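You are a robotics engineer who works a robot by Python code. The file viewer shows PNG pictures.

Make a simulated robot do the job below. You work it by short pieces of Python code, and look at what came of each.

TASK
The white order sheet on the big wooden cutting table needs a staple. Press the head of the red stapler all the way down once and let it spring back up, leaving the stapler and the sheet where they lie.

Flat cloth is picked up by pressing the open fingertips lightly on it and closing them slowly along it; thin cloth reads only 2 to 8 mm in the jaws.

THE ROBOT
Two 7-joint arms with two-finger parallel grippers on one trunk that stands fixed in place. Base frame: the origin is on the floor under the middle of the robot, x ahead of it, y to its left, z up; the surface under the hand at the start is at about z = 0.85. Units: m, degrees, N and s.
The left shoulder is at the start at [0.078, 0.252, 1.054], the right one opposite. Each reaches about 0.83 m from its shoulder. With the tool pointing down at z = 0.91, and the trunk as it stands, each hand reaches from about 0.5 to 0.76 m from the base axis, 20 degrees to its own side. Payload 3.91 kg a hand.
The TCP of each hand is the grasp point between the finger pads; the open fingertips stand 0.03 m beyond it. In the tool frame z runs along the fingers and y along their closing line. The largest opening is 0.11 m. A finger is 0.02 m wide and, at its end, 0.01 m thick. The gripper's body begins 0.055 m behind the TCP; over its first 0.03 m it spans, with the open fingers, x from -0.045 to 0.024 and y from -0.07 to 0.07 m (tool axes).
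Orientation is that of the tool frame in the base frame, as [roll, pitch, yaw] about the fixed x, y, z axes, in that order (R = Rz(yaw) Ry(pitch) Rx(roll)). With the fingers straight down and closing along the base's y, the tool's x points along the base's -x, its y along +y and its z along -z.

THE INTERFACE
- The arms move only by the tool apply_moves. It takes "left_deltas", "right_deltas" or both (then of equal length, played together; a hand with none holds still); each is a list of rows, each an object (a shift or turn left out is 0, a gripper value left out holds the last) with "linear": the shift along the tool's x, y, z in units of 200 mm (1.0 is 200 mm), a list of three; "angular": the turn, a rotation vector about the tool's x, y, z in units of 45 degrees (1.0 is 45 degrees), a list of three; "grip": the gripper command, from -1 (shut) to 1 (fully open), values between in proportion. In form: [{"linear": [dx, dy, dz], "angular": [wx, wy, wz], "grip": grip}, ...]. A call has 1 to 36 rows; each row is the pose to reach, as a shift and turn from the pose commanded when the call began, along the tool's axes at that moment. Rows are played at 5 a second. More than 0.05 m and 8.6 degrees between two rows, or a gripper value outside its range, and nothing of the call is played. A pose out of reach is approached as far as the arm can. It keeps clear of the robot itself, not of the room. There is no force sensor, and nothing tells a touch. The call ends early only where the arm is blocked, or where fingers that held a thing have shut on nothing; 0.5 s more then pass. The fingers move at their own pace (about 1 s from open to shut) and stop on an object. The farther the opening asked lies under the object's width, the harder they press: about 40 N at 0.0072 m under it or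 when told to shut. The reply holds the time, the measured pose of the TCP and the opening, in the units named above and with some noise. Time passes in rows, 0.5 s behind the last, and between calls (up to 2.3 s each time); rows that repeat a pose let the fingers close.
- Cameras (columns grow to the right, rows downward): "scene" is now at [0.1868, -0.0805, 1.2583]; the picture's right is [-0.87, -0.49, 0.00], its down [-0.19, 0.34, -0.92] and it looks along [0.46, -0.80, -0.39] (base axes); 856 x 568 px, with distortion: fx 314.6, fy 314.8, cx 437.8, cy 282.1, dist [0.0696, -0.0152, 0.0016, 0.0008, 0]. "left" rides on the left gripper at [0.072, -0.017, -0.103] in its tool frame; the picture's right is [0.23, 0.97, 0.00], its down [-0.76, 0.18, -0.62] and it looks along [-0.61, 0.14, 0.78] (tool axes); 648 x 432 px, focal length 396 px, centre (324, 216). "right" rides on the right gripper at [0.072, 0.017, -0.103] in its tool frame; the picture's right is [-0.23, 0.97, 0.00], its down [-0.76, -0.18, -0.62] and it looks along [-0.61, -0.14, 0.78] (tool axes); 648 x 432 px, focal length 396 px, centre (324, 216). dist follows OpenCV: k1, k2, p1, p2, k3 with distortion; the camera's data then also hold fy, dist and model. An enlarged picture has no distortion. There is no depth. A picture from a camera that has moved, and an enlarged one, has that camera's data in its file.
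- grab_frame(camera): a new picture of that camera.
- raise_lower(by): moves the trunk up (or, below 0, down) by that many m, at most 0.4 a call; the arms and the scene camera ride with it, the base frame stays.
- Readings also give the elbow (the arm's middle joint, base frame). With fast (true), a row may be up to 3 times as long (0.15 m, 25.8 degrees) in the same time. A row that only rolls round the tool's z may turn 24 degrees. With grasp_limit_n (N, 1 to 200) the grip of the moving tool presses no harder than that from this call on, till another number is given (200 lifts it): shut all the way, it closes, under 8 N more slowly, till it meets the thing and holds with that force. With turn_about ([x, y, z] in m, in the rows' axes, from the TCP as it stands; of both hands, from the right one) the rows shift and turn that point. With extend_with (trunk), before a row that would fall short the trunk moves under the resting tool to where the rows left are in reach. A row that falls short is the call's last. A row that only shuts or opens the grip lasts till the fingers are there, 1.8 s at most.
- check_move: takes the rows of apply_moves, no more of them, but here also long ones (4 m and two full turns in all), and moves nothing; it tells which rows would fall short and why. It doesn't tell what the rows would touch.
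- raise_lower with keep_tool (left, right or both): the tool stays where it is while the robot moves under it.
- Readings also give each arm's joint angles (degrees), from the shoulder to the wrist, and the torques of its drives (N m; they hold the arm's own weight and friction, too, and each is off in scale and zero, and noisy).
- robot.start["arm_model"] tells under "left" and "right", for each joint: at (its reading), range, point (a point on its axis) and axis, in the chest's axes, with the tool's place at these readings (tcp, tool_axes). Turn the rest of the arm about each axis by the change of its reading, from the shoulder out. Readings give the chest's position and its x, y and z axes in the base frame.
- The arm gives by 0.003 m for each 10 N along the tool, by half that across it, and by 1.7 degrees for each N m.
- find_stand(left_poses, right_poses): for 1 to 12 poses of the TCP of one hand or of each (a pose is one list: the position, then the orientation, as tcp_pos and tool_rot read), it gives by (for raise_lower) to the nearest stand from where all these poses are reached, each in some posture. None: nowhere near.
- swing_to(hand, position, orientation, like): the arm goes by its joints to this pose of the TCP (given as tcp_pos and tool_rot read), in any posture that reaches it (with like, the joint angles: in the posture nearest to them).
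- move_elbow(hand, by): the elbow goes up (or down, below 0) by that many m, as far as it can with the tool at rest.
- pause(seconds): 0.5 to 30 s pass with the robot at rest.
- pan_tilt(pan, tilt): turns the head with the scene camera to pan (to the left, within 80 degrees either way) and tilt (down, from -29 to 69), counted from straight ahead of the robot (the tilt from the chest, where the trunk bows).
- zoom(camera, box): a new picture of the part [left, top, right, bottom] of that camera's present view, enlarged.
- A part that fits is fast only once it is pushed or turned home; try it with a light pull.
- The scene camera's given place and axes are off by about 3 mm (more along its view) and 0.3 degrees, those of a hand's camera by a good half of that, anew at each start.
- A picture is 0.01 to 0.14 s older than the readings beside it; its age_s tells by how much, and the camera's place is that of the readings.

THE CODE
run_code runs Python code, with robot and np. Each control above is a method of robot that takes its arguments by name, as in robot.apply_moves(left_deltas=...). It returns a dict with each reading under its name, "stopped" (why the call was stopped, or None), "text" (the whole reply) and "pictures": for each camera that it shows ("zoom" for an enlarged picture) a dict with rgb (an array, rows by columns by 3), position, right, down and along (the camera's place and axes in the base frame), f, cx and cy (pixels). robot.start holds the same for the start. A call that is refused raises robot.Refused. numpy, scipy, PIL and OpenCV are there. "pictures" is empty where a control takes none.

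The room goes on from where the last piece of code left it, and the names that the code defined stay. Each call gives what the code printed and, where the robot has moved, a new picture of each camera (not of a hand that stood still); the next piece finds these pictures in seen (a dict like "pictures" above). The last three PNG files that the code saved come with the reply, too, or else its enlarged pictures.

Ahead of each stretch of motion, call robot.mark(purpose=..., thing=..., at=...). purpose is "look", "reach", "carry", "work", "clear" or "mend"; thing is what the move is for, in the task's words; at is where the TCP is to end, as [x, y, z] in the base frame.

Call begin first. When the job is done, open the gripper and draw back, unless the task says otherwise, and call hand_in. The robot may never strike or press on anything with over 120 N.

Request:
begin()

```text
The code runs in /workdir/runs/start0.
time_s: 0.0
left_tcp_pos: [0.4278, -0.0641, 1.102]
left_tool_rot: [-179.9, 0.1, 180.0]
left_opening: 0.1099
left_joint angles: [138.2, -2.4, -65.7, 80.6, 102.8, -115.2, 89.3]
left_joint torques: [21.47, 1.88, 6.07, 0.16, 0.11, 0.04, -0.02]
left_elbow: [0.3946, 0.2113, 1.1531]
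right_tcp_pos: [0.3199, -0.4577, 1.1762]
right_tool_rot: [-180.0, -0.1, 179.9]
right_opening: 0.1099
right_joint angles: [53.0, 128.8, 5.9, 103.1, 134.0, -105.9, 14.4]
right_joint torques: [4.85, 11.73, 5.12, -3.55, 0.12, -0.13, 0.08]
right_elbow: [0.0347, -0.5096, 1.2623]
trunk travel left (down, up): [-0.316, 0.198]
chest position: [0.0613, 0.0002, 1.0642]
chest axes: [[0.8412, 0.0, -0.5408], [0.0, 1.0, 0.0], [0.5408, 0.0, 0.8412]]
head pan, tilt: [-60.4, 22.8]
at 0 s; pictures: scene, right, left
```

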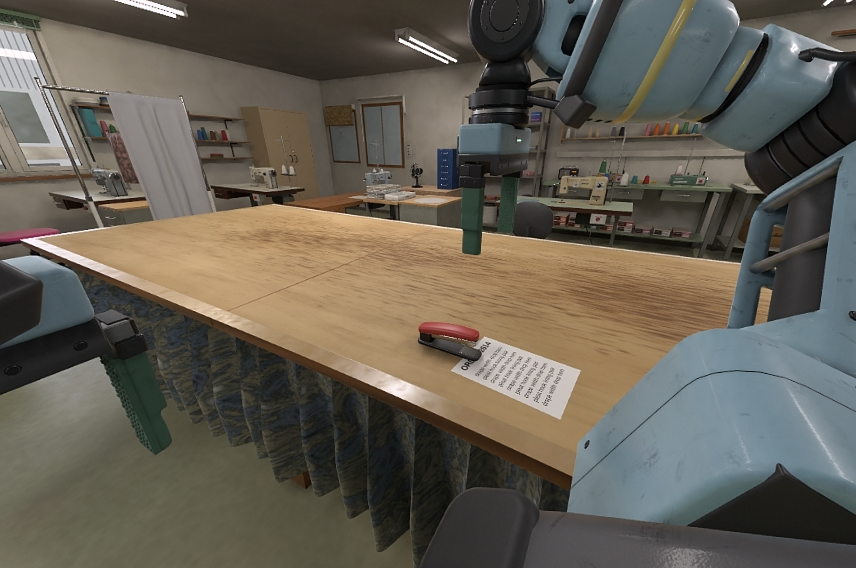

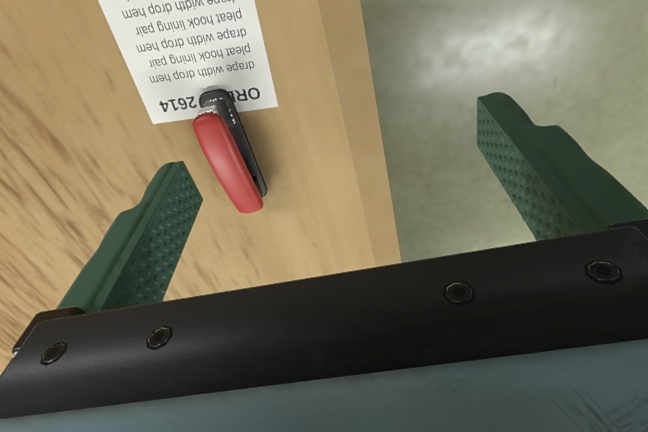

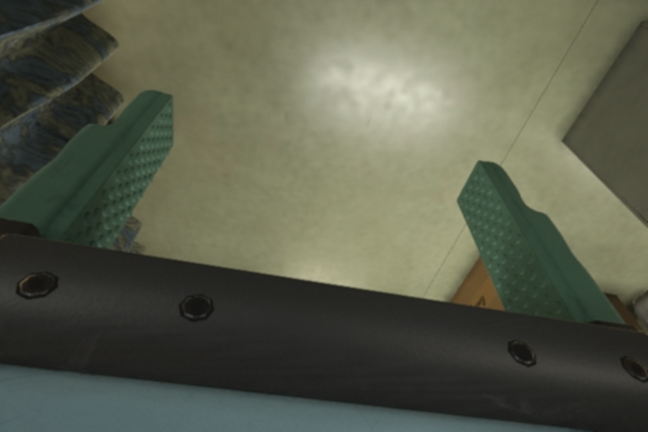

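```python
from PIL import Image
import json
st=robot.start
print(st.keys())
for k,v in st['pictures'].items():
    print(k,{a:b for a,b in v.items() if a!='rgb'})
print(st['arm_model']['right'])
zs=robot.zoom(camera='scene',box=[400,295,520,375])
zr=robot.zoom(camera='right',box=[130,75,340,215])
for n,z in (('zs',zs),('zr',zr)):
    p=z['pictures']['zoom']
    print({a:b for a,b in p.items() if a!='rgb'},p['rgb'].shape)
    Image.fromarray(p['rgb']).save(n+'.png')
```

```text
dict_keys(['stopped', 'text', 'time_s', 'left_tcp_pos', 'left_tool_rot', 'left_opening', 'left_joint angles', 'left_joint torques', 'left_elbow', 'right_tcp_pos', 'right_tool_rot', 'right_opening', 'right_joint angles', 'right_joint torques', 'right_elbow', 'trunk travel left (down, up)', 'chest position', 'chest axes', 'head pan, tilt', 'pictures', 'arm_model'])
scene {'position': array([ 0.1868, -0.0805,  1.2583]), 'right': array([-0.8693, -0.4944,  0.    ]), 'down': array([-0.1916,  0.3368, -0.9219]), 'along': array([ 0.4557, -0.8014, -0.3875]), 'f': 314.6, 'cx': 437.8, 'cy': 282.1, 'fy': 314.8, 'dist': array([ 0.0696, -0.0152,  0.0016,  0.0008,  0.    ]), 'model': 'radial', 'age_s': 0.106}
right {'position': array([ 0.2457, -0.4405,  1.2797]), 'right': array([0.2285, 0.9736, 0.0019]), 'down': array([ 0.7607, -0.1797,  0.6238]), 'along': array([ 0.6076, -0.1411, -0.7816]), 'f': 395.7, 'cx': 324.0, 'cy': 216.0, 'age_s': 0.123}
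left {'position': array([ 0.3542, -0.0809,  1.2048]), 'right': array([-0.2275,  0.9738,  0.0013]), 'down': array([0.7629, 0.1774, 0.6217]), 'along': array([ 0.6051,  0.1425, -0.7833]), 'f': 395.7, 'cx': 324.0, 'cy': 216.0, 'age_s': 0.099}
{'at': [52.98, 128.84, 5.9, 103.15, 134.03, -105.91, 14.45], 'range': [[-66.0, 170.0], [-23.0, 147.0], [-147.0, 147.0], [2.0, 144.0], [-164.0, 164.0], [-115.0, 115.0], [-172.0, 172.0]], 'point': [[0.02, -0.182, 0.0], [0.02, -0.252, 0.0], [-0.03, -0.3298, 0.0377], [-0.1306, -0.5093, 0.1509], [-0.0792, -0.508, 0.2399], [0.0534, -0.4579, 0.3933], [0.0832, -0.4579, 0.3471]], 'axis': [[0.0, -1.0, 0.0], [-0.602, 0.0, -0.7985], [-0.5007, -0.779, 0.3775], [-0.6805, 0.6238, 0.3844], [0.6348, 0.2399, 0.7345], [0.2099, -0.9684, 0.1349], [0.5411, 0.0001, -0.841]], 'slides': [False, False, False, False, False, False, False], 'tcp': [0.1563, -0.4579, 0.2335], 'tool_axes': [[-0.841, 0.0, -0.5411], [-0.0001, 1.0, 0.0], [0.5411, 0.0001, -0.841]]}
{'position': array([ 0.1868, -0.0805,  1.2583]), 'right': array([-0.8693, -0.4944,  0.    ]), 'down': array([-0.1916,  0.3368, -0.9219]), 'along': array([ 0.4557, -0.8014, -0.3875]), 'f': 2253.5, 'cx': 270.2, 'cy': -91.5, 'age_s': 0.106} (569, 856, 3)
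{'position': array([ 0.2457, -0.4405,  1.2797]), 'right': array([0.2285, 0.9736, 0.0019]), 'down': array([ 0.7607, -0.1797,  0.6238]), 'along': array([ 0.6076, -0.1411, -0.7816]), 'f': 1221.0, 'cx': 598.6, 'cy': 435.1, 'age_s': 0.123} (432, 648, 3)
at 0 s; pictures: zs.png, zr.png
```

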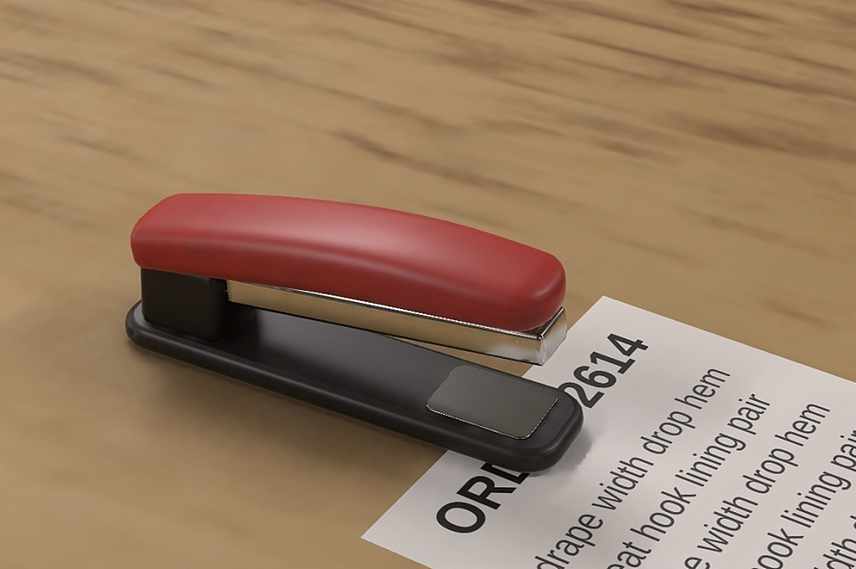

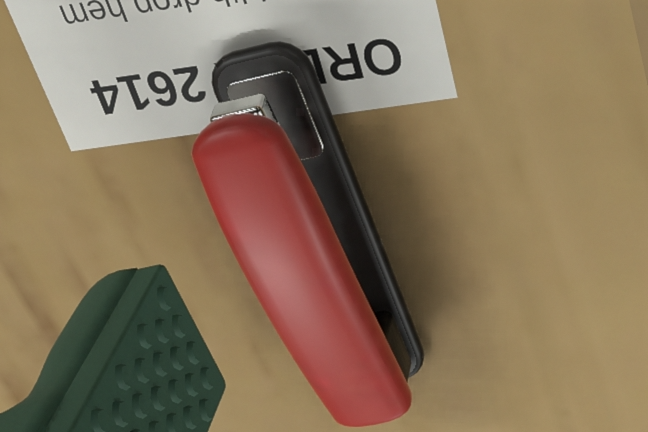

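```python
PS=zs['pictures']['zoom'];PR=zr['pictures']['zoom']
def ray(p,u,v):
    d=p['along']+p['right']*(u-p['cx'])/p['f']+p['down']*(v-p['cy'])/p['f']
    return np.array(p['position']),d/np.linalg.norm(d)
def tri(*obs):
    A=np.zeros((3,3));b=np.zeros(3);rs=[]
    for p,u,v in obs:
        o,d=ray(p,u,v);M=np.eye(3)-np.outer(d,d);A+=M;b+=M@o;rs.append((o,M))
    x=np.linalg.solve(A,b)
    return x.round(4),[round(float(np.linalg.norm(M@(x-o))),4) for o,M in rs]
def onz(p,u,v,z):
    o,d=ray(p,u,v);return (o+d*(z-o[2])/d[2]).round(4)
def proj(p,x):
    r=np.array(x)-p['position'];z=r@p['along']
    return np.array([p['cx']+p['f']*(r@p['right'])/z,p['cy']+p['f']*(r@p['down'])/z])
for n,a,b in [('sheet far',(604,296),(72,151)),('sheet near',(361,537),(457,97)),('anvil nr',(427,405),(323,155)),('anvil nf',(525,439),(291,72)),('anvil ff',(559,394),(229,84)),('metal near top',(543,338),(262,108)),('metal far top',(564,308),(211,118)),('metal near bottom',(543,364),(265,95)),('red rear',(150,205),(375,425)),('red nose',(555,275),(235,120))]:
    print(n,tri((PS,*a),(PR,*b)))
z2=robot.zoom(camera='right',box=[170,80,275,150]);PR2=z2['pictures']['zoom']
z3=robot.zoom(camera='right',box=[190,150,295,220]);PR3=z3['pictures']['zoom']
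z4=robot.zoom(camera='scene',box=[410,312,490,366]);PS2=z4['pictures']['zoom']
for n,p in (('a',PR2),('b',PR3),('c',PS2)):
    Image.fromarray(p['rgb']).save(n+'.png')
```

```text
sheet far (array([ 0.3983, -0.675 ,  0.8606]), [0.0025, 0.0025])
sheet near (array([ 0.4113, -0.5301,  0.8594]), [0.0024, 0.0024])
anvil nr (array([ 0.4173, -0.5823,  0.8688]), [0.002, 0.002])
anvil nf (array([ 0.3857, -0.5817,  0.8686]), [0.0023, 0.0023])
anvil ff (array([ 0.3842, -0.6035,  0.8711]), [0.0026, 0.0026])
metal near top (array([ 0.3832, -0.5841,  0.9022]), [0.0019, 0.0019])
metal far top (array([ 0.3836, -0.6019,  0.9016]), [0.0026, 0.0026])
metal near bottom (array([ 0.3827, -0.5847,  0.8933]), [0.0022, 0.0022])
red rear (array([ 0.5193, -0.5941,  0.8996]), [0.0028, 0.0028])
red nose (array([ 0.3797, -0.5861,  0.922 ]), [0.0037, 0.0037])
at 0 s; pictures: a.png, b.png, c.png
```

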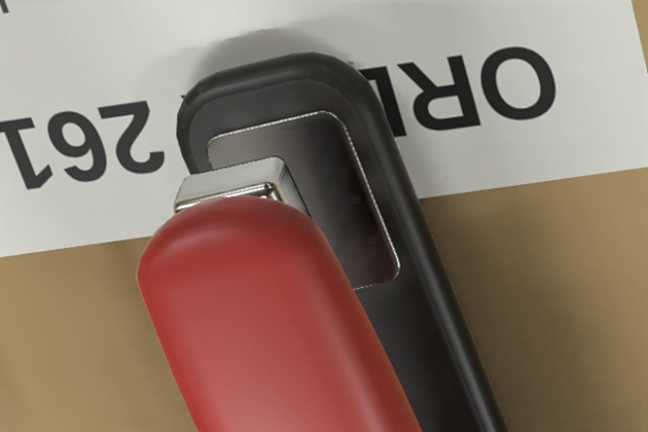

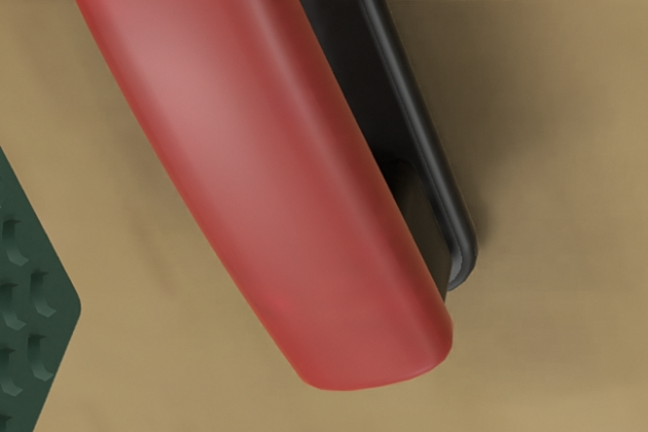

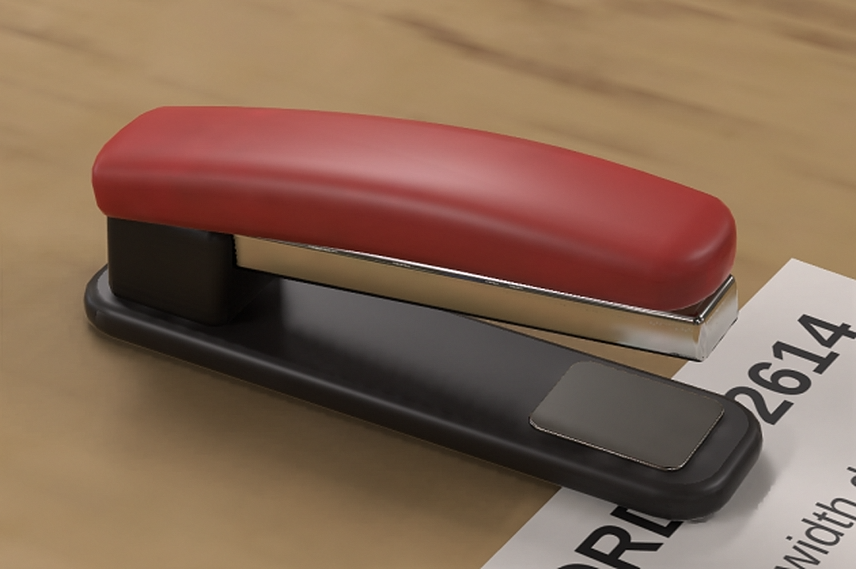

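```python
from scipy.spatial.transform import Rotation as Ro
cmd_p=np.array(st['right_tcp_pos']);cmd_R=Ro.from_euler('xyz',st['right_tool_rot'],degrees=True)
Rdown=Ro.from_euler('xyz',[180,0,180],degrees=True)
def rows_for(ps,Rs=None,gs=None):
    rows=[]
    for i,p in enumerate(ps):
        r={'linear':(cmd_R.inv().apply(np.array(p)-cmd_p)/0.2).tolist()}
        if Rs is not None: r['angular']=((cmd_R.inv()*Rs[i]).as_rotvec(degrees=True)/45).tolist()
        if gs is not None: r['grip']=float(gs[i])
        rows.append(r)
    return rows
goal=np.array([0.403,-0.593,0.99])
n=10
ts=np.arange(1,n+1)/n
ss=3*ts**2-2*ts**3
ctrl=np.array([goal[0],goal[1],1.09])
ps=[(1-s)**2*cmd_p+2*s*(1-s)*ctrl+s*s*goal for s in ss]
print(np.linalg.norm(np.diff([cmd_p]+ps,axis=0),axis=1))
rows=rows_for(ps,[Rdown]*n,np.clip(1-2*ts/0.7,-1,1))
print(robot.check_move(right_deltas=rows+rows_for([[0.4,-0.593,0.95],[0.398,-0.593,0.91]],[Rdown]*2))['text'])
```

```text
[0.01001359 0.02614306 0.03584374 0.03946007 0.03834903 0.03430807
 0.02886918 0.02263253 0.01514556 0.00559057]
every row is in reach
at 0 s; pictures: scene
```

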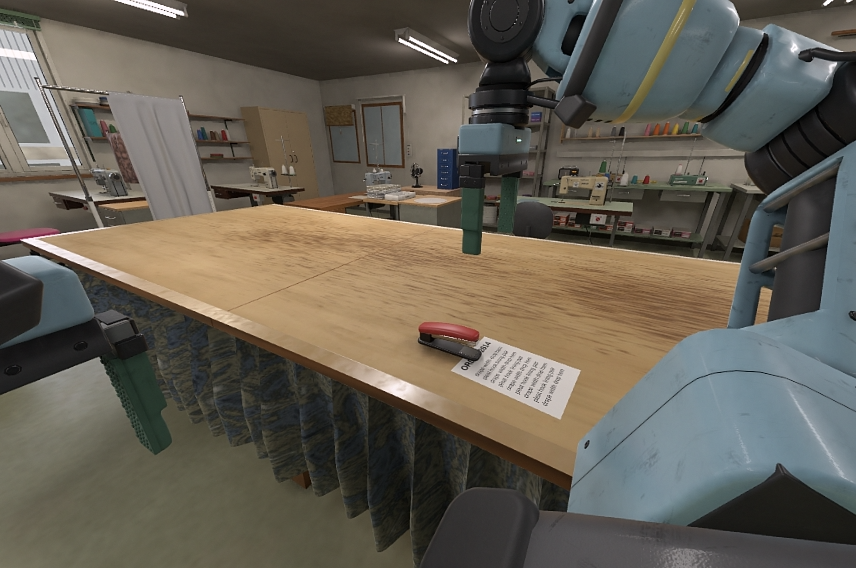

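```python
robot.mark(purpose='reach',thing='head of the red stapler',at=goal.tolist())
r=robot.apply_moves(right_deltas=rows)
cmd_p=goal.copy();cmd_R=Rdown
print(r['text'])
r_hover=r
PS3=robot.zoom(camera='scene',box=[400,285,520,365])['pictures']['zoom']
PR4=robot.zoom(camera='right',box=[200,0,440,160])['pictures']['zoom']
Image.fromarray(PS3['rgb']).save('a.png');Image.fromarray(PR4['rgb']).save('b.png')
```

```text
time_s: 2.5
left_tcp_pos: [0.4278, -0.0641, 1.102]
left_tool_rot: [-179.9, 0.1, 180.0]
left_opening: 0.1099
left_joint angles: [138.2, -2.4, -65.7, 80.6, 102.8, -115.2, 89.3]
left_joint torques: [21.33, 1.39, 5.83, -0.12, 0.09, 0.04, 0.0]
left_elbow: [0.3946, 0.2113, 1.1531]
right_tcp_pos: [0.4032, -0.5907, 0.9892]
right_tool_rot: [-179.9, 0.1, -179.9]
right_opening: 0.0001
right_joint angles: [38.8, 110.7, -5.9, 92.4, 110.4, -89.5, 0.2]
right_joint torques: [7.69, 16.4, 7.63, -2.14, 0.03, -0.1, 0.08]
right_elbow: [0.0929, -0.5638, 1.1726]
right joints allow a turn about the tool's z of: [200.0, -170.0]
trunk travel left (down, up): [-0.316, 0.198]
chest position: [0.0613, 0.0002, 1.0639]
chest axes: [[0.841, 0.0, -0.541], [0.0, 1.0, 0.0], [0.541, 0.0, 0.841]]
head pan, tilt: [-60.4, 22.8]
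at 2 s; pictures: scene, right, a.png, b.png
```

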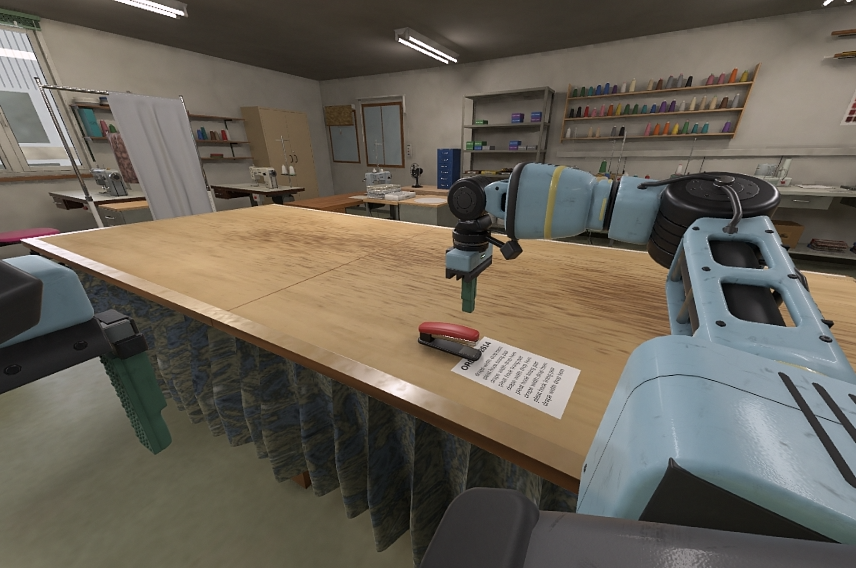

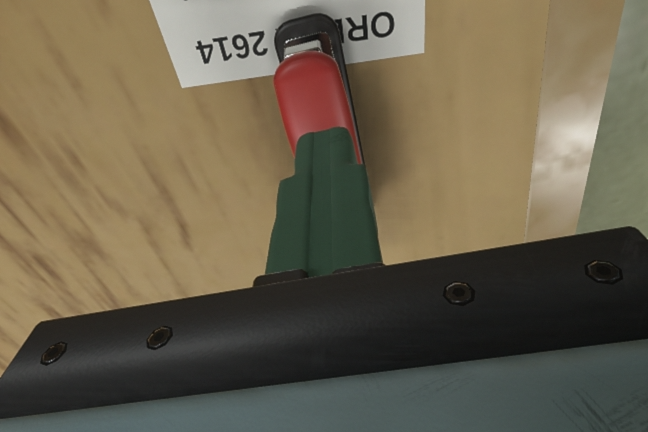

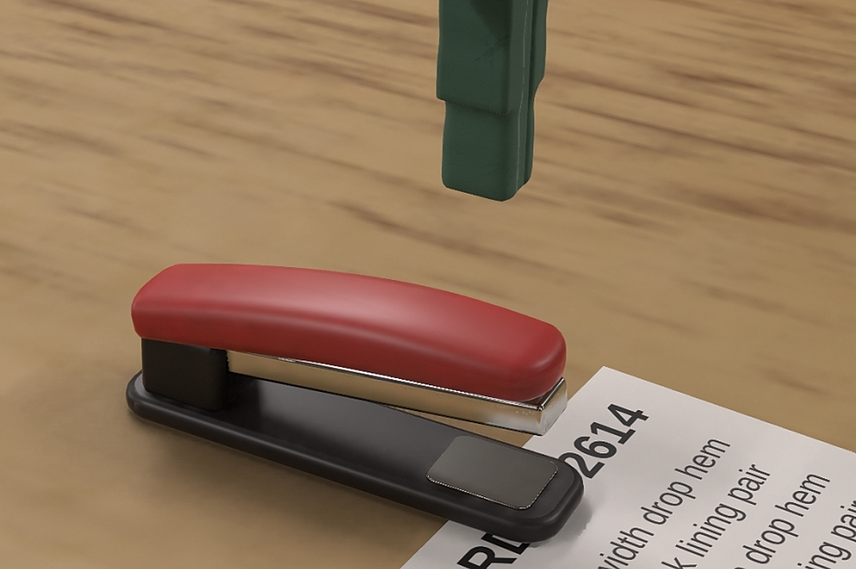

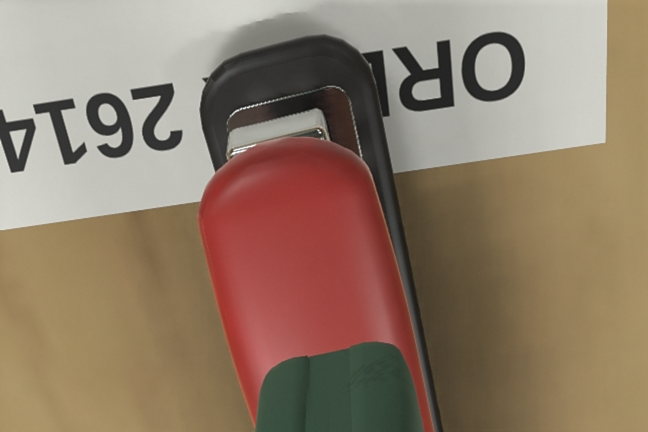

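```python
PH=seen['right']
print(PH['position'],PR4['position'])
print('sheet near',tri((PR,457,97),(PR4,605,143)))
print('sheet far',tri((PR,72,151),(PH,181.5,87.5)))
print('metal bottom near',tri((PR2,282,156),(PR4,320,108)))
print('metal bottom far',tri((PR2,184,177),(PR4,231,129)))
print('metal top near',tri((PR2,274,184),(PR4,323,129)))
print('metal top far',tri((PR2,175,204),(PR4,229,151)))
print('anvil nf',tri((PR2,335,114),(PR4,345,89)))
print('anvil ff',tri((PR2,210,142),(PR4,230,114)))
for z in (0.912,0.918):
    print(z,'head sides',onz(PR4,200,225,z),onz(PR4,376,190,z),onz(PR4,240,380,z),onz(PR4,412,340,z))
    print('  first view',onz(PR2,138,275,z),onz(PR2,325,235,z),onz(PR3,300,380,z-0.015),onz(PR3,452,330,z-0.015))
print('finger',onz(PR4,262,375,0.961),onz(PR4,400,350,0.961))
tp=np.array(r['right_tcp_pos'])
for dx in(-.01,.01):
    for dy in (-.01,.01):
        x=tp+[dx,dy,-0.03];print(dx,dy,proj(PS3,x),proj(PR4,x))
g=robot.grab_frame(camera='right');print(g['text'])
```

```text
[ 0.3304 -0.5746  1.093 ] [ 0.3304 -0.5746  1.093 ]
sheet near (array([ 0.414 , -0.5332,  0.8465]), [0.0002, 0.0002])
sheet far (array([ 0.4039, -0.6886,  0.8368]), [0.0004, 0.0004])
metal bottom near (array([ 0.3851, -0.5907,  0.8776]), [0.0002, 0.0002])
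metal bottom far (array([ 0.3845, -0.6082,  0.8789]), [0.0001, 0.0001])
metal top near (array([ 0.3862, -0.5903,  0.8873]), [0.0001, 0.0001])
metal top far (array([ 0.3862, -0.6085,  0.8864]), [0.0001, 0.0001])
anvil nf (array([ 0.3879, -0.5865,  0.8555]), [0.0001, 0.0001])
anvil ff (array([ 0.3881, -0.6115,  0.8534]), [0.0002, 0.0002])
0.912 head sides [ 0.39   -0.6126  0.912 ] [ 0.3909 -0.5821  0.912 ] [ 0.4199 -0.6142  0.912 ] [ 0.4191 -0.5812  0.912 ]
  first view [ 0.3869 -0.6086  0.912 ] [ 0.3874 -0.5763  0.912 ] [ 0.5124 -0.6099  0.897 ] [ 0.5075 -0.5765  0.897 ]
0.918 head sides [ 0.388  -0.6114  0.918 ] [ 0.3889 -0.5818  0.918 ] [ 0.4169 -0.6129  0.918 ] [ 0.4162 -0.5809  0.918 ]
  first view [ 0.3846 -0.6058  0.918 ] [ 0.3851 -0.5741  0.918 ] [ 0.5082 -0.6072  0.903 ] [ 0.5034 -0.5744  0.903 ]
finger [ 0.3956 -0.6004  0.961 ] [ 0.3962 -0.5812  0.961 ]
-0.01 -0.01 [550.0070699  197.97560567] [255.64982593 353.81256274]
-0.01 0.01 [520.88974168 228.53819306] [399.13153041 323.26722288]
0.01 -0.01 [484.45255758 181.284971  ] [292.16516925 473.91275154]
0.01 0.01 [454.06826691 210.9666018 ] [425.09335897 447.97173412]
taken
at 2 s; pictures: none, as the robot has not moved
```

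```python
print(g.keys());print({a:b for a,b in g['pictures']['right'].items() if a!='rgb'})
print({a:b for a,b in r['pictures']['right'].items() if a!='rgb'})
PR5=robot.zoom(camera='right',box=[160,0,440,187])['pictures']['zoom']
PS5=robot.zoom(camera='scene',box=[430,320,590,426])['pictures']['zoom']
print({a:b for a,b in PR5.items() if a!='rgb'})
Image.fromarray(PR5['rgb']).resize((1296,864),Image.LANCZOS).save('a.png');Image.fromarray(PS5['rgb']).save('b.png')
Image.fromarray(st['pictures']['scene']['rgb'][170:270,440:540]).resize((800,800),Image.LANCZOS).save('c.png')
```

```text
dict_keys(['stopped', 'text', 'taken', 'pictures'])
{'position': array([ 0.3304, -0.5746,  1.093 ]), 'right': array([ 0.2258,  0.9741, -0.003 ]), 'down': array([ 0.7603, -0.1743,  0.6257]), 'along': array([ 0.609 , -0.1435, -0.78  ]), 'f': 395.7, 'cx': 324.0, 'cy': 216.0, 'age_s': 0.112}
Traceback (most recent call last):
  File "code6", line 3, in <module>
    print({a:b for a,b in r['pictures']['right'].items() if a!='rgb'})
                          ~~~~~~~~~~~~~^^^^^^^^^
KeyError: 'right'
at 2 s; pictures: none, as the robot has not moved
```

```python
PR5=robot.zoom(camera='right',box=[160,0,440,187])['pictures']['zoom']
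PS5=robot.zoom(camera='scene',box=[430,320,590,426])['pictures']['zoom']
print({a:b for a,b in PR5.items() if a!='rgb'})
Image.fromarray(PR5['rgb']).resize((1296,864),Image.LANCZOS).save('a.png');Image.fromarray(PS5['rgb']).save('b.png')
Image.fromarray(st['pictures']['scene']['rgb'][170:270,440:540]).resize((800,800),Image.LANCZOS).save('c.png')
```

```text
{'position': array([ 0.3304, -0.5746,  1.093 ]), 'right': array([ 0.2258,  0.9741, -0.003 ]), 'down': array([ 0.7603, -0.1743,  0.6257]), 'along': array([ 0.609 , -0.1435, -0.78  ]), 'f': 914.1, 'cx': 379.4, 'cy': 499.0, 'age_s': 0.112}
at 2 s; pictures: a.png, b.png, c.png
```

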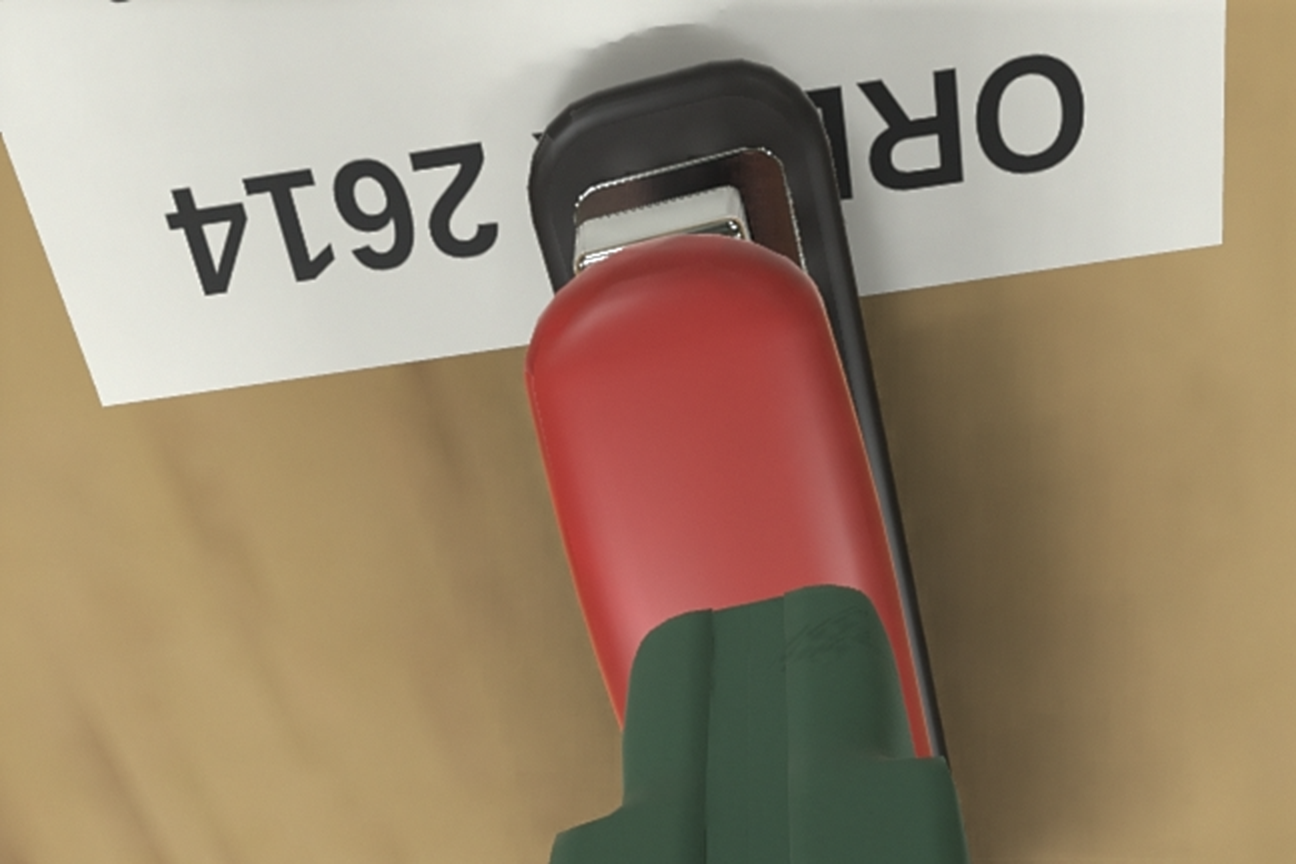

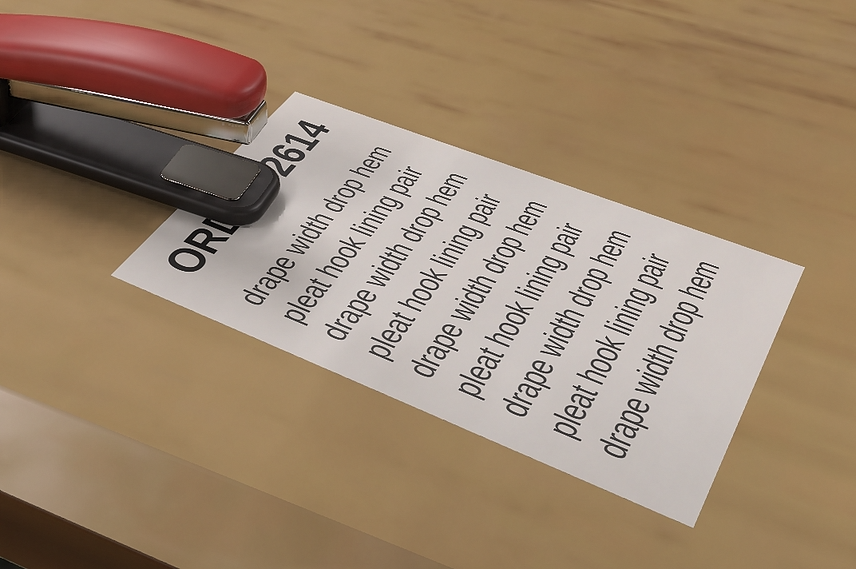

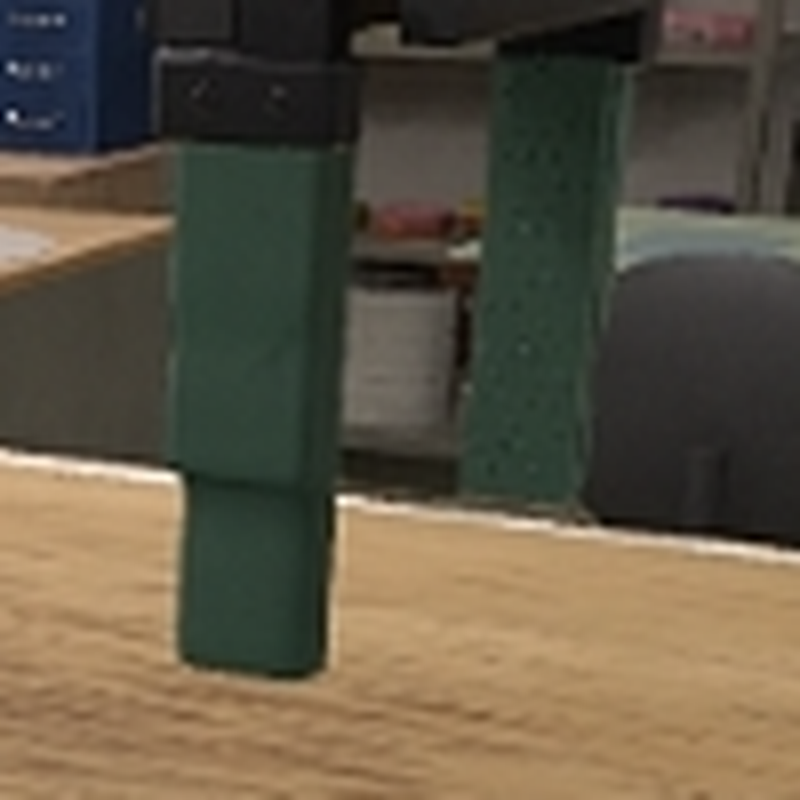

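```python
from scipy.optimize import least_squares
obs={
'sn':[('s',PS,361,537),('s',PS5,111,275),('h0',PR,457,97),('h1',PR5,611,122)],
'sf':[('s',PS,604,296),('s',PS5,296,92),('h0',PR,72,151),('h1',PR5,51.5,203)],
's3':[('s',PS5,804,268)],'s4':[('s',PS5,694,527)],
'O':[('s',PS,461,517),('h0',PR,382,57),('h1',PR5,515,57)],
'mbn':[('s',PS2,702,361),('h0',PR2,282,156),('h1',PR4,320,108)],
'mtn':[('s',PS2,702,321),('h0',PR2,274,184),('h1',PR4,323,129)],
'mtf':[('s',PS2,735,277),('h0',PR2,175,204),('h1',PR4,229,151)],
'anf':[('s',PS2,676,469),('h0',PR2,335,114),('h1',PR4,345,89)],
'aff':[('s',PS2,724,403),('h0',PR2,210,142),('h1',PR4,230,114)],
'fing':[('s',PS3,518,191),('h1',PR5,374,301)],
}
names=list(obs)
x0=[]
for k in names:
    x0+=list(tri(*[o[1:] for o in obs[k]])[0]) if len(obs[k])>1 else list(onz(*obs[k][0][1:],0.85))
def adj(p,dt,dr):
    q=dict(p);R=Ro.from_rotvec(dr);q['position']=p['position']+dt
    for a in('right','down','along'):q[a]=R.apply(p[a])
    return q
def cam(kind,p,x):
    if kind=='s':return adj(p,x[0:3],x[3:6])
    if kind=='h0':return adj(p,x[6:9],x[9:12])
    return adj(p,x[6:9]+x[12:15],x[9:12]+x[15:18])
sig=np.array([.003]*3+[.005]*3+[.0018]*3+[.003]*3+[.001]*3+[.003]*3)
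def res(x):
    out=list(x[:18]/sig);P=dict(zip(names,x[18:].reshape(-1,3)))
    for k in names:
        for kind,p,u,v in obs[k]:
            s=0.0007 if k in('sn','sf','s3','s4','O') else 0.002
            out+=list((proj(cam(kind,p,x),P[k])-[u,v])/p['f']/s)
    for k in('sf','s3','s4','O'):out.append((P[k][2]-P['sn'][2])/0.0002)
    out+=list((P['fing']-(tp+x[12:15]+[-0.009,0,-0.028]))/[0.001,0.0005,0.002])
    return np.array(out)
sol=least_squares(res,np.r_[np.zeros(18),x0],x_scale=0.001)
X=sol.x;print(sol.cost,(X[:18]/sig).round(1))
P=dict(zip(names,X[18:].reshape(-1,3)))
for k in P:print(k,P[k].round(4))
print(np.linalg.norm(P['sn']-P['sf']),np.linalg.norm(P['sn']-P['s4']))
c=cam('h1',PR4,X)
z=P['mtn'][2]+0.011
print('head sides',onz(c,200,225,z),onz(c,376,190,z),onz(c,240,380,z),onz(c,412,340,z))
cs=cam('s',PS2,X)
yc=(P['mtn'][1]+P['mtf'][1])/2
def ony(p,u,v,y):
    o,d=ray(p,u,v);return (o+d*(y-o[1])/d[1]).round(4)
for uv in[(720,200),(680,183),(620,162),(550,142),(450,124),(300,110),(170,106)]:print(ony(cs,*uv,yc-0.009))
```

```text
3.1037313196943166 [-0.9  0.5 -0.5  0.4  0.5 -0.3  0.   0.   0.4 -0.6 -0.2 -0.3 -0.1  0.8
 -0.   0.6  0.4 -0.2]
sn [ 0.4122 -0.5331  0.8522]
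sf [ 0.3994 -0.6812  0.8522]
s3 [ 0.1925 -0.6628  0.8522]
s4 [ 0.2048 -0.5157  0.8522]
O [ 0.3916 -0.5548  0.8522]
mbn [ 0.3832 -0.5894  0.8848]
mtn [ 0.3843 -0.5891  0.8941]
mtf [ 0.3841 -0.6065  0.8941]
anf [ 0.3865 -0.5855  0.8616]
aff [ 0.3858 -0.6094  0.8621]
fing [ 0.3944 -0.5899  0.9611]
0.14865516343133267 0.20817646159169648
head sides [ 0.3922 -0.6134  0.9051] [ 0.3933 -0.5816  0.9051] [ 0.4234 -0.6151  0.9051] [ 0.4226 -0.5807  0.9051]
[ 0.3886 -0.6068  0.9103]
[ 0.3971 -0.6068  0.9116]
[ 0.41   -0.6068  0.9125]
[ 0.4253 -0.6068  0.9125]
[ 0.4477 -0.6068  0.9102]
[ 0.4826 -0.6068  0.9033]
[ 0.5146 -0.6068  0.8951]
at 2 s; pictures: none, as the robot has not moved
```

```python
ps=[[0.403,-0.5945,0.984],[0.4025,-0.597,0.970],[0.402,-0.5983,0.956],[0.402,-0.5985,0.947],[0.4018,-0.5985,0.941],[0.4005,-0.5985,0.936],[0.3995,-0.5985,0.931],[0.3988,-0.5985,0.926],[0.3983,-0.5985,0.921],[0.398,-0.5985,0.917],[0.398,-0.5985,0.914]]
robot.mark(purpose='work',thing='head of the red stapler',at=ps[-1])
r=robot.apply_moves(right_deltas=rows_for(ps));cmd_p=np.array(ps[-1])
print(r['stopped']);print(r['text']);r1=r
def look():
    a=robot.zoom(camera='scene',box=[410,312,490,366])['pictures']['zoom']
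    b=robot.zoom(camera='right',box=[200,20,440,180])['pictures']['zoom']
    Image.fromarray(a['rgb']).save('a.png');Image.fromarray(b['rgb']).save('b.png');return a,b
L1=look()
```

```text
None
time_s: 4.8
left_tcp_pos: [0.4269, -0.0623, 1.1026]
left_tool_rot: [-179.9, 0.1, 180.0]
left_opening: 0.1099
left_joint angles: [138.2, -2.4, -65.7, 80.6, 102.8, -115.2, 89.3]
left_joint torques: [20.8, 1.86, 5.9, 0.23, 0.07, 0.03, 0.01]
left_elbow: [0.3946, 0.2113, 1.1531]
right_tcp_pos: [0.3975, -0.5986, 0.9222]
right_tool_rot: [-179.6, 0.4, 179.9]
right_opening: 0.0001
right_joint angles: [43.6, 106.2, -17.2, 95.9, 105.0, -82.3, 1.0]
right_joint torques: [3.75, 11.45, 2.95, 0.54, 0.1, 0.37, 0.12]
right_elbow: [0.0896, -0.5729, 1.1402]
right joints allow a turn about the tool's z of: [200.0, -170.0]
trunk travel left (down, up): [-0.316, 0.198]
chest position: [0.0603, 0.001, 1.0664]
chest axes: [[0.8416, -0.0005, -0.5401], [0.0, 1.0, -0.001], [0.5401, 0.0008, 0.8416]]
head pan, tilt: [-60.4, 22.8]
at 5 s; pictures: scene, right, a.png, b.png
```

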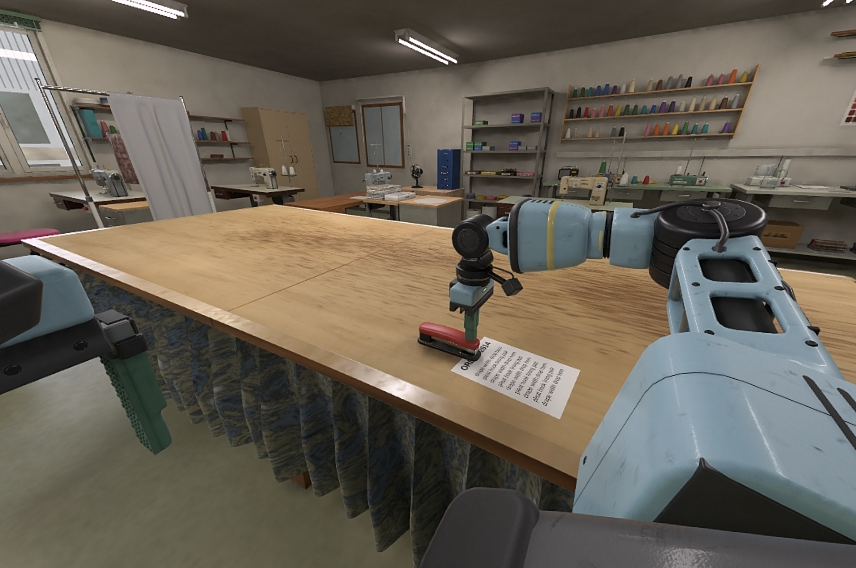

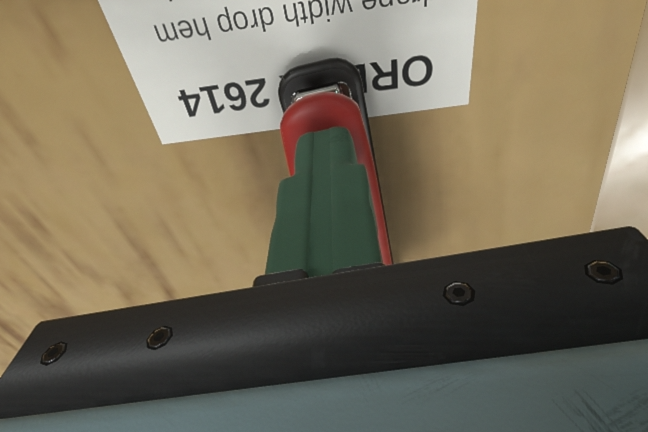

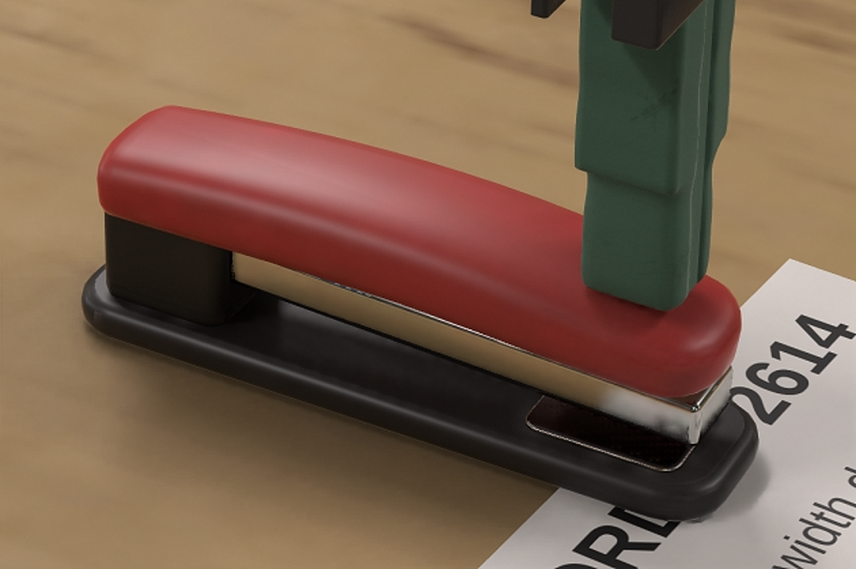

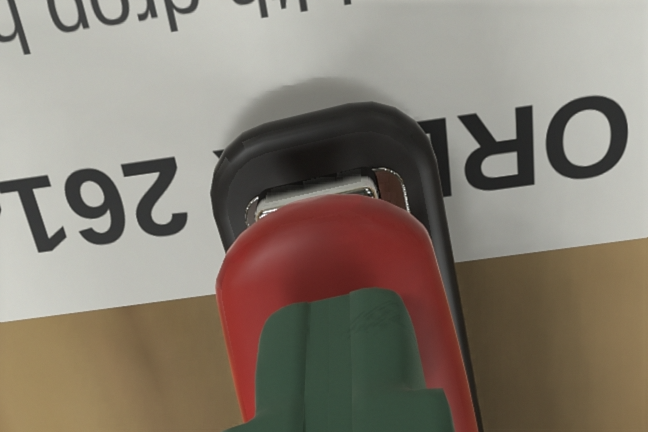

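```python
am=st['arm_model']['right']
def jac(r):
    q=np.array(r['right_joint angles'])-am['at']
    pts=np.array(am['point'],float);ax=np.array(am['axis'],float);t=np.array(am['tcp'],float)
    for i in range(7):
        R=Ro.from_rotvec(ax[i]*np.radians(q[i]));o=pts[i].copy()
        for j in range(i+1,7):pts[j]=o+R.apply(pts[j]-o);ax[j]=R.apply(ax[j])
        t=o+R.apply(t-o)
    C=np.array(r['chest axes']).T;cp=np.array(r['chest position'])
    pts=pts@C.T+cp;ax=ax@C.T;t=C@t+cp
    return np.array([np.cross(ax[i],t+[0,0,-.03]-pts[i]) for i in range(7)]),t
def force(r):
    J,t=jac(r);d=np.array(r['right_joint torques'])-r_hover['right_joint torques']
    return np.linalg.lstsq(J,d,rcond=None)[0].round(1),t.round(4)
print(force(r1));print(jac(r1)[0].round(3))
cs=cam('s',L1[0],X)
print('metal bottom',ony(cs,696,445,P['mbn'][1]),'top',ony(cs,696,408,P['mbn'][1]),'anvil',ony(cs,673,470,P['anf'][1]))
```

```text
(array([  0. ,   2.7, -13.6]), array([ 0.3972, -0.5981,  0.9237]))
[[ 0.163  0.     0.32 ]
 [-0.066 -0.22   0.341]
 [ 0.251  0.079  0.326]
 [-0.043  0.324 -0.085]
 [-0.004  0.218 -0.001]
 [ 0.22   0.004  0.002]
 [ 0.     0.    -0.   ]]
metal bottom [ 0.3835 -0.5894  0.8657] top [ 0.3839 -0.5894  0.8742] anvil [ 0.3864 -0.5855  0.8613]
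at 5 s; pictures: none, as the robot has not moved
```

```python
ps=[[0.398,-0.5985,z] for z in (0.910,0.906,0.902,0.899,0.897)]
robot.mark(purpose='work',thing='head of the red stapler',at=ps[-1])
r=robot.apply_moves(right_deltas=rows_for(ps));cmd_p=np.array(ps[-1])
print(r['stopped']);print(r['text']);r2=r
print(force(r));L2=look()
```

```text
None
time_s: 6.0
left_tcp_pos: [0.4252, -0.0613, 1.1028]
left_tool_rot: [-179.8, 0.2, 180.0]
left_opening: 0.1099
left_joint angles: [138.1, -2.4, -65.7, 80.7, 102.8, -115.2, 89.3]
left_joint torques: [21.34, 1.72, 5.87, -0.18, 0.09, 0.01, 0.02]
left_elbow: [0.3946, 0.2113, 1.1531]
right_tcp_pos: [0.3981, -0.5985, 0.9223]
right_tool_rot: [-178.9, 1.6, -179.9]
right_opening: 0.0001
right_joint angles: [44.5, 106.4, -18.4, 96.3, 104.5, -80.9, 1.1]
right_joint torques: [-5.51, 0.2, -6.63, 3.45, 0.36, 1.1, 0.05]
right_elbow: [0.089, -0.5738, 1.1433]
right joints allow a turn about the tool's z of: [200.0, -170.0]
trunk travel left (down, up): [-0.316, 0.198]
chest position: [0.0583, 0.0026, 1.0653]
chest axes: [[0.8427, -0.0016, -0.5384], [0.0, 1.0, -0.0029], [0.5384, 0.0025, 0.8427]]
head pan, tilt: [-60.4, 22.8]
(array([  4. ,   3.4, -45.1]), array([ 0.3971, -0.5985,  0.9233]))
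at 6 s; pictures: scene, a.png, b.png
```

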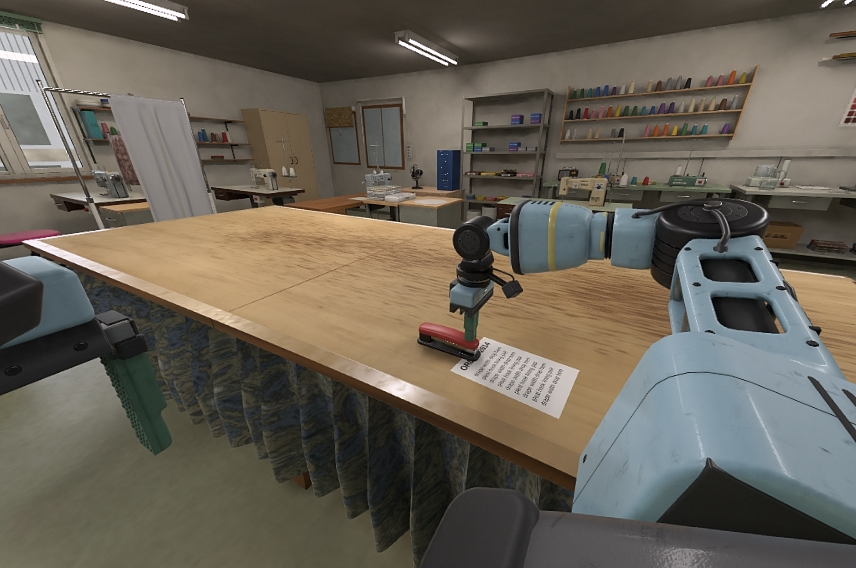

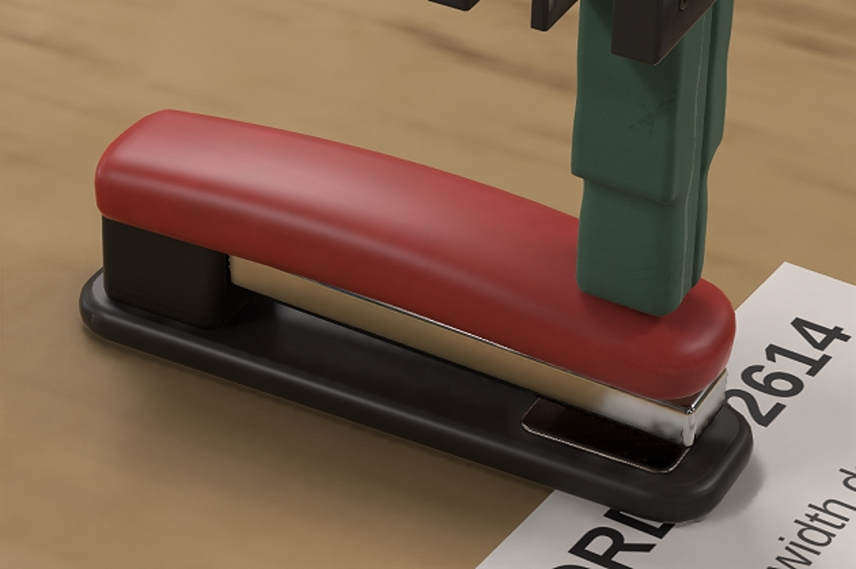

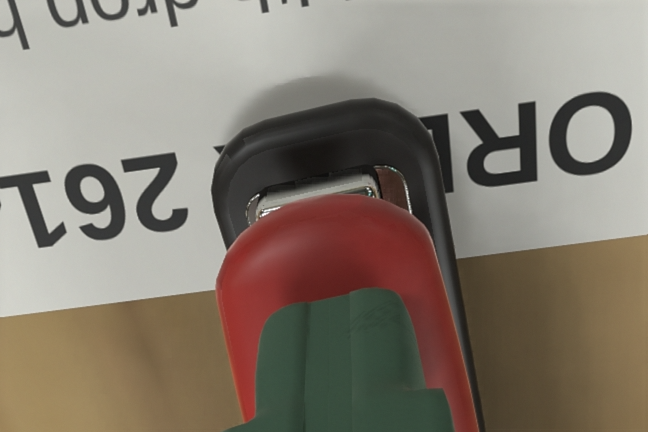

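```python
cs=cam('s',L2[0],X);y=P['mbn'][1]
print('front bottom',ony(cs,689,448,y),'rear bottom',ony(cs,231,283,y),'front top',ony(cs,689,410,y),'mid top',ony(cs,400,311,y),'anvil',ony(cs,667,473,P['anf'][1]),ony(cs,524,429,P['anf'][1]))
c0=cam('s',PS2,X)
print('rest: front bottom',ony(c0,702,361,y),'rear bottom',ony(c0,237,266,y))
a=robot.zoom(camera='scene',box=[452,338,488,362])['pictures']['zoom']
im=(255*(a['rgb']/255.)**0.55).astype(np.uint8);Image.fromarray(im).save('a.png')
b=robot.zoom(camera='right',box=[270,50,378,122])['pictures']['zoom']
Image.fromarray((255*(b['rgb']/255.)**0.6).astype(np.uint8)).save('b.png')
G2=a
```

```text
front bottom [ 0.3838 -0.5894  0.8653] rear bottom [ 0.4884 -0.5894  0.87  ] front top [ 0.3842 -0.5894  0.8741] mid top [ 0.4482 -0.5894  0.8761] anvil [ 0.3866 -0.5855  0.8609] [ 0.4178 -0.5855  0.8603]
rest: front bottom [ 0.3836 -0.5894  0.8851] rear bottom [ 0.4878 -0.5894  0.8733]
at 6 s; pictures: a.png, b.png
```

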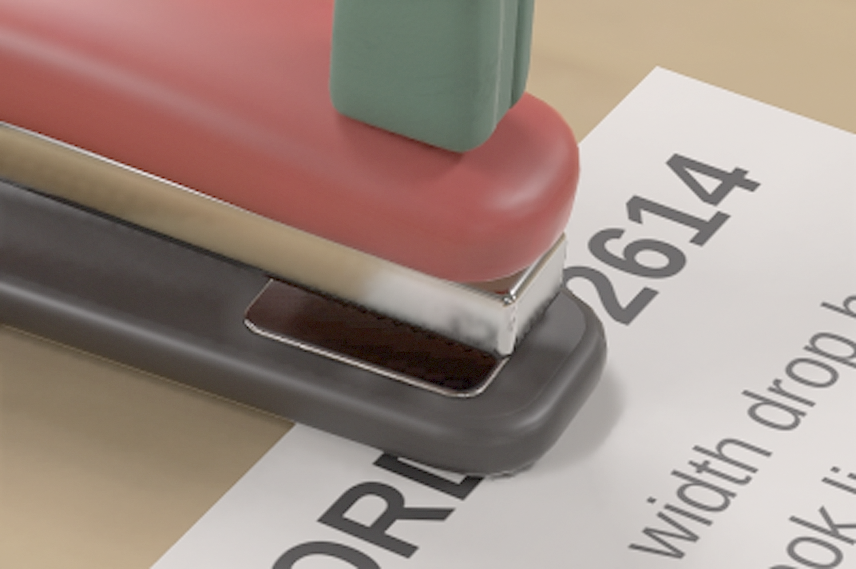

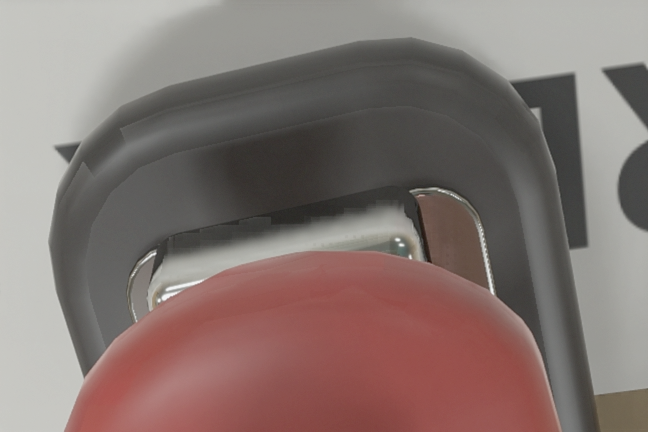

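```python
cs=cam('s',G2,X);ch=cam('h0',b,X)
print('top corner',tri((cs,509,299),(ch,399,243)))
print('bottom corner',tri((cs,506,360),(ch,402,187)))
print('anvil corner',tri((cs,474,396),(ch,462,197)))
print(robot.check_move(right_deltas=rows_for([[0.398,-0.5985,0.885]]))['text'])
```

```text
top corner (array([ 0.3843, -0.5915,  0.8726]), [0.0004, 0.0004])
bottom corner (array([ 0.3841, -0.5912,  0.8637]), [0.0004, 0.0004])
anvil corner (array([ 0.387 , -0.5875,  0.8597]), [0.0001, 0.0001])
every row is in reach
at 6 s; pictures: scene
```

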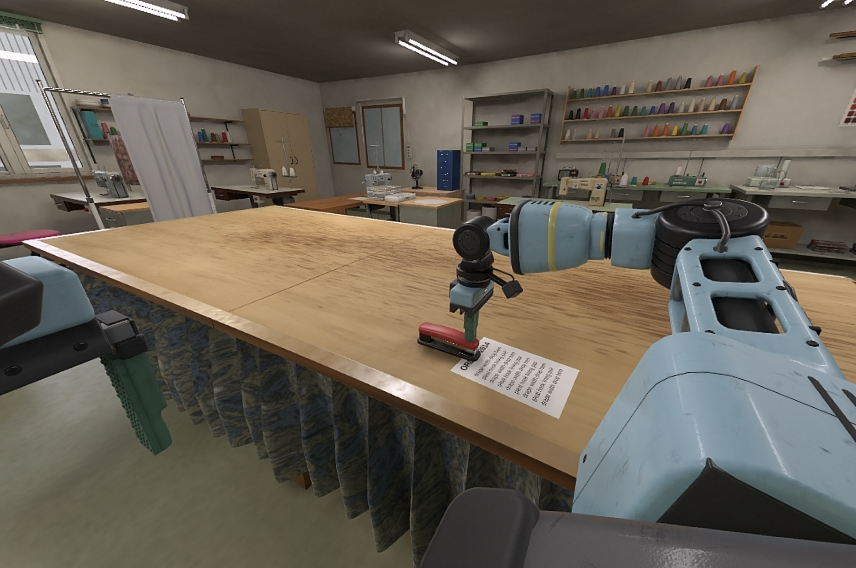

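```python
ps=[[0.398,-0.5985,z] for z in (0.894,0.891,0.888,0.885)]
robot.mark(purpose='work',thing='head of the red stapler',at=[0.398,-0.5985,0.919])
r=robot.apply_moves(right_deltas=rows_for(ps));cmd_p=np.array(ps[-1])
print(r['stopped']);print(r['text']);r3=r
print(force(r))
G3=robot.zoom(camera='scene',box=[452,338,488,362])['pictures']['zoom']
Image.fromarray((255*(G3['rgb']/255.)**0.55).astype(np.uint8)).save('a.png')
b3=robot.zoom(camera='right',box=[270,50,378,122])['pictures']['zoom']
Image.fromarray((255*(b3['rgb']/255.)**0.6).astype(np.uint8)).save('b.png')
```

```text
stopped in row 4 (right hand): the arm was blocked; the commanded pose is now the measured one
time_s: 7.2
left_tcp_pos: [0.4268, -0.0638, 1.1009]
left_tool_rot: [-179.9, 0.1, 180.0]
left_opening: 0.1099
left_joint angles: [138.3, -2.4, -65.6, 80.5, 102.8, -115.3, 89.3]
left_joint torques: [21.66, 1.66, 6.28, 0.15, 0.09, 0.05, 0.04]
left_elbow: [0.3946, 0.2113, 1.1531]
right_tcp_pos: [0.3996, -0.6019, 0.9229]
right_tool_rot: [-178.7, 2.5, 179.8]
right_opening: 0.0004
right_joint angles: [45.5, 106.7, -19.1, 96.5, 104.3, -80.1, 1.2]
right_joint torques: [5.3, 12.81, 4.28, 0.47, 0.63, -0.4, 0.08]
right_elbow: [0.0865, -0.5742, 1.1429]
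right joints allow a turn about the tool's z of: [200.0, -170.0]
trunk travel left (down, up): [-0.316, 0.198]
chest position: [0.0609, 0.0007, 1.065]
chest axes: [[0.8414, -0.0003, -0.5404], [0.0, 1.0, -0.0006], [0.5404, 0.0005, 0.8414]]
head pan, tilt: [-60.4, 22.8]
stopped in row 4 (right hand): the arm was blocked; the commanded pose is now the measured one
(array([-2.1,  4.3, -8.1]), array([ 0.401 , -0.6015,  0.924 ]))
at 8 s; pictures: scene, right, a.png, b.png
```

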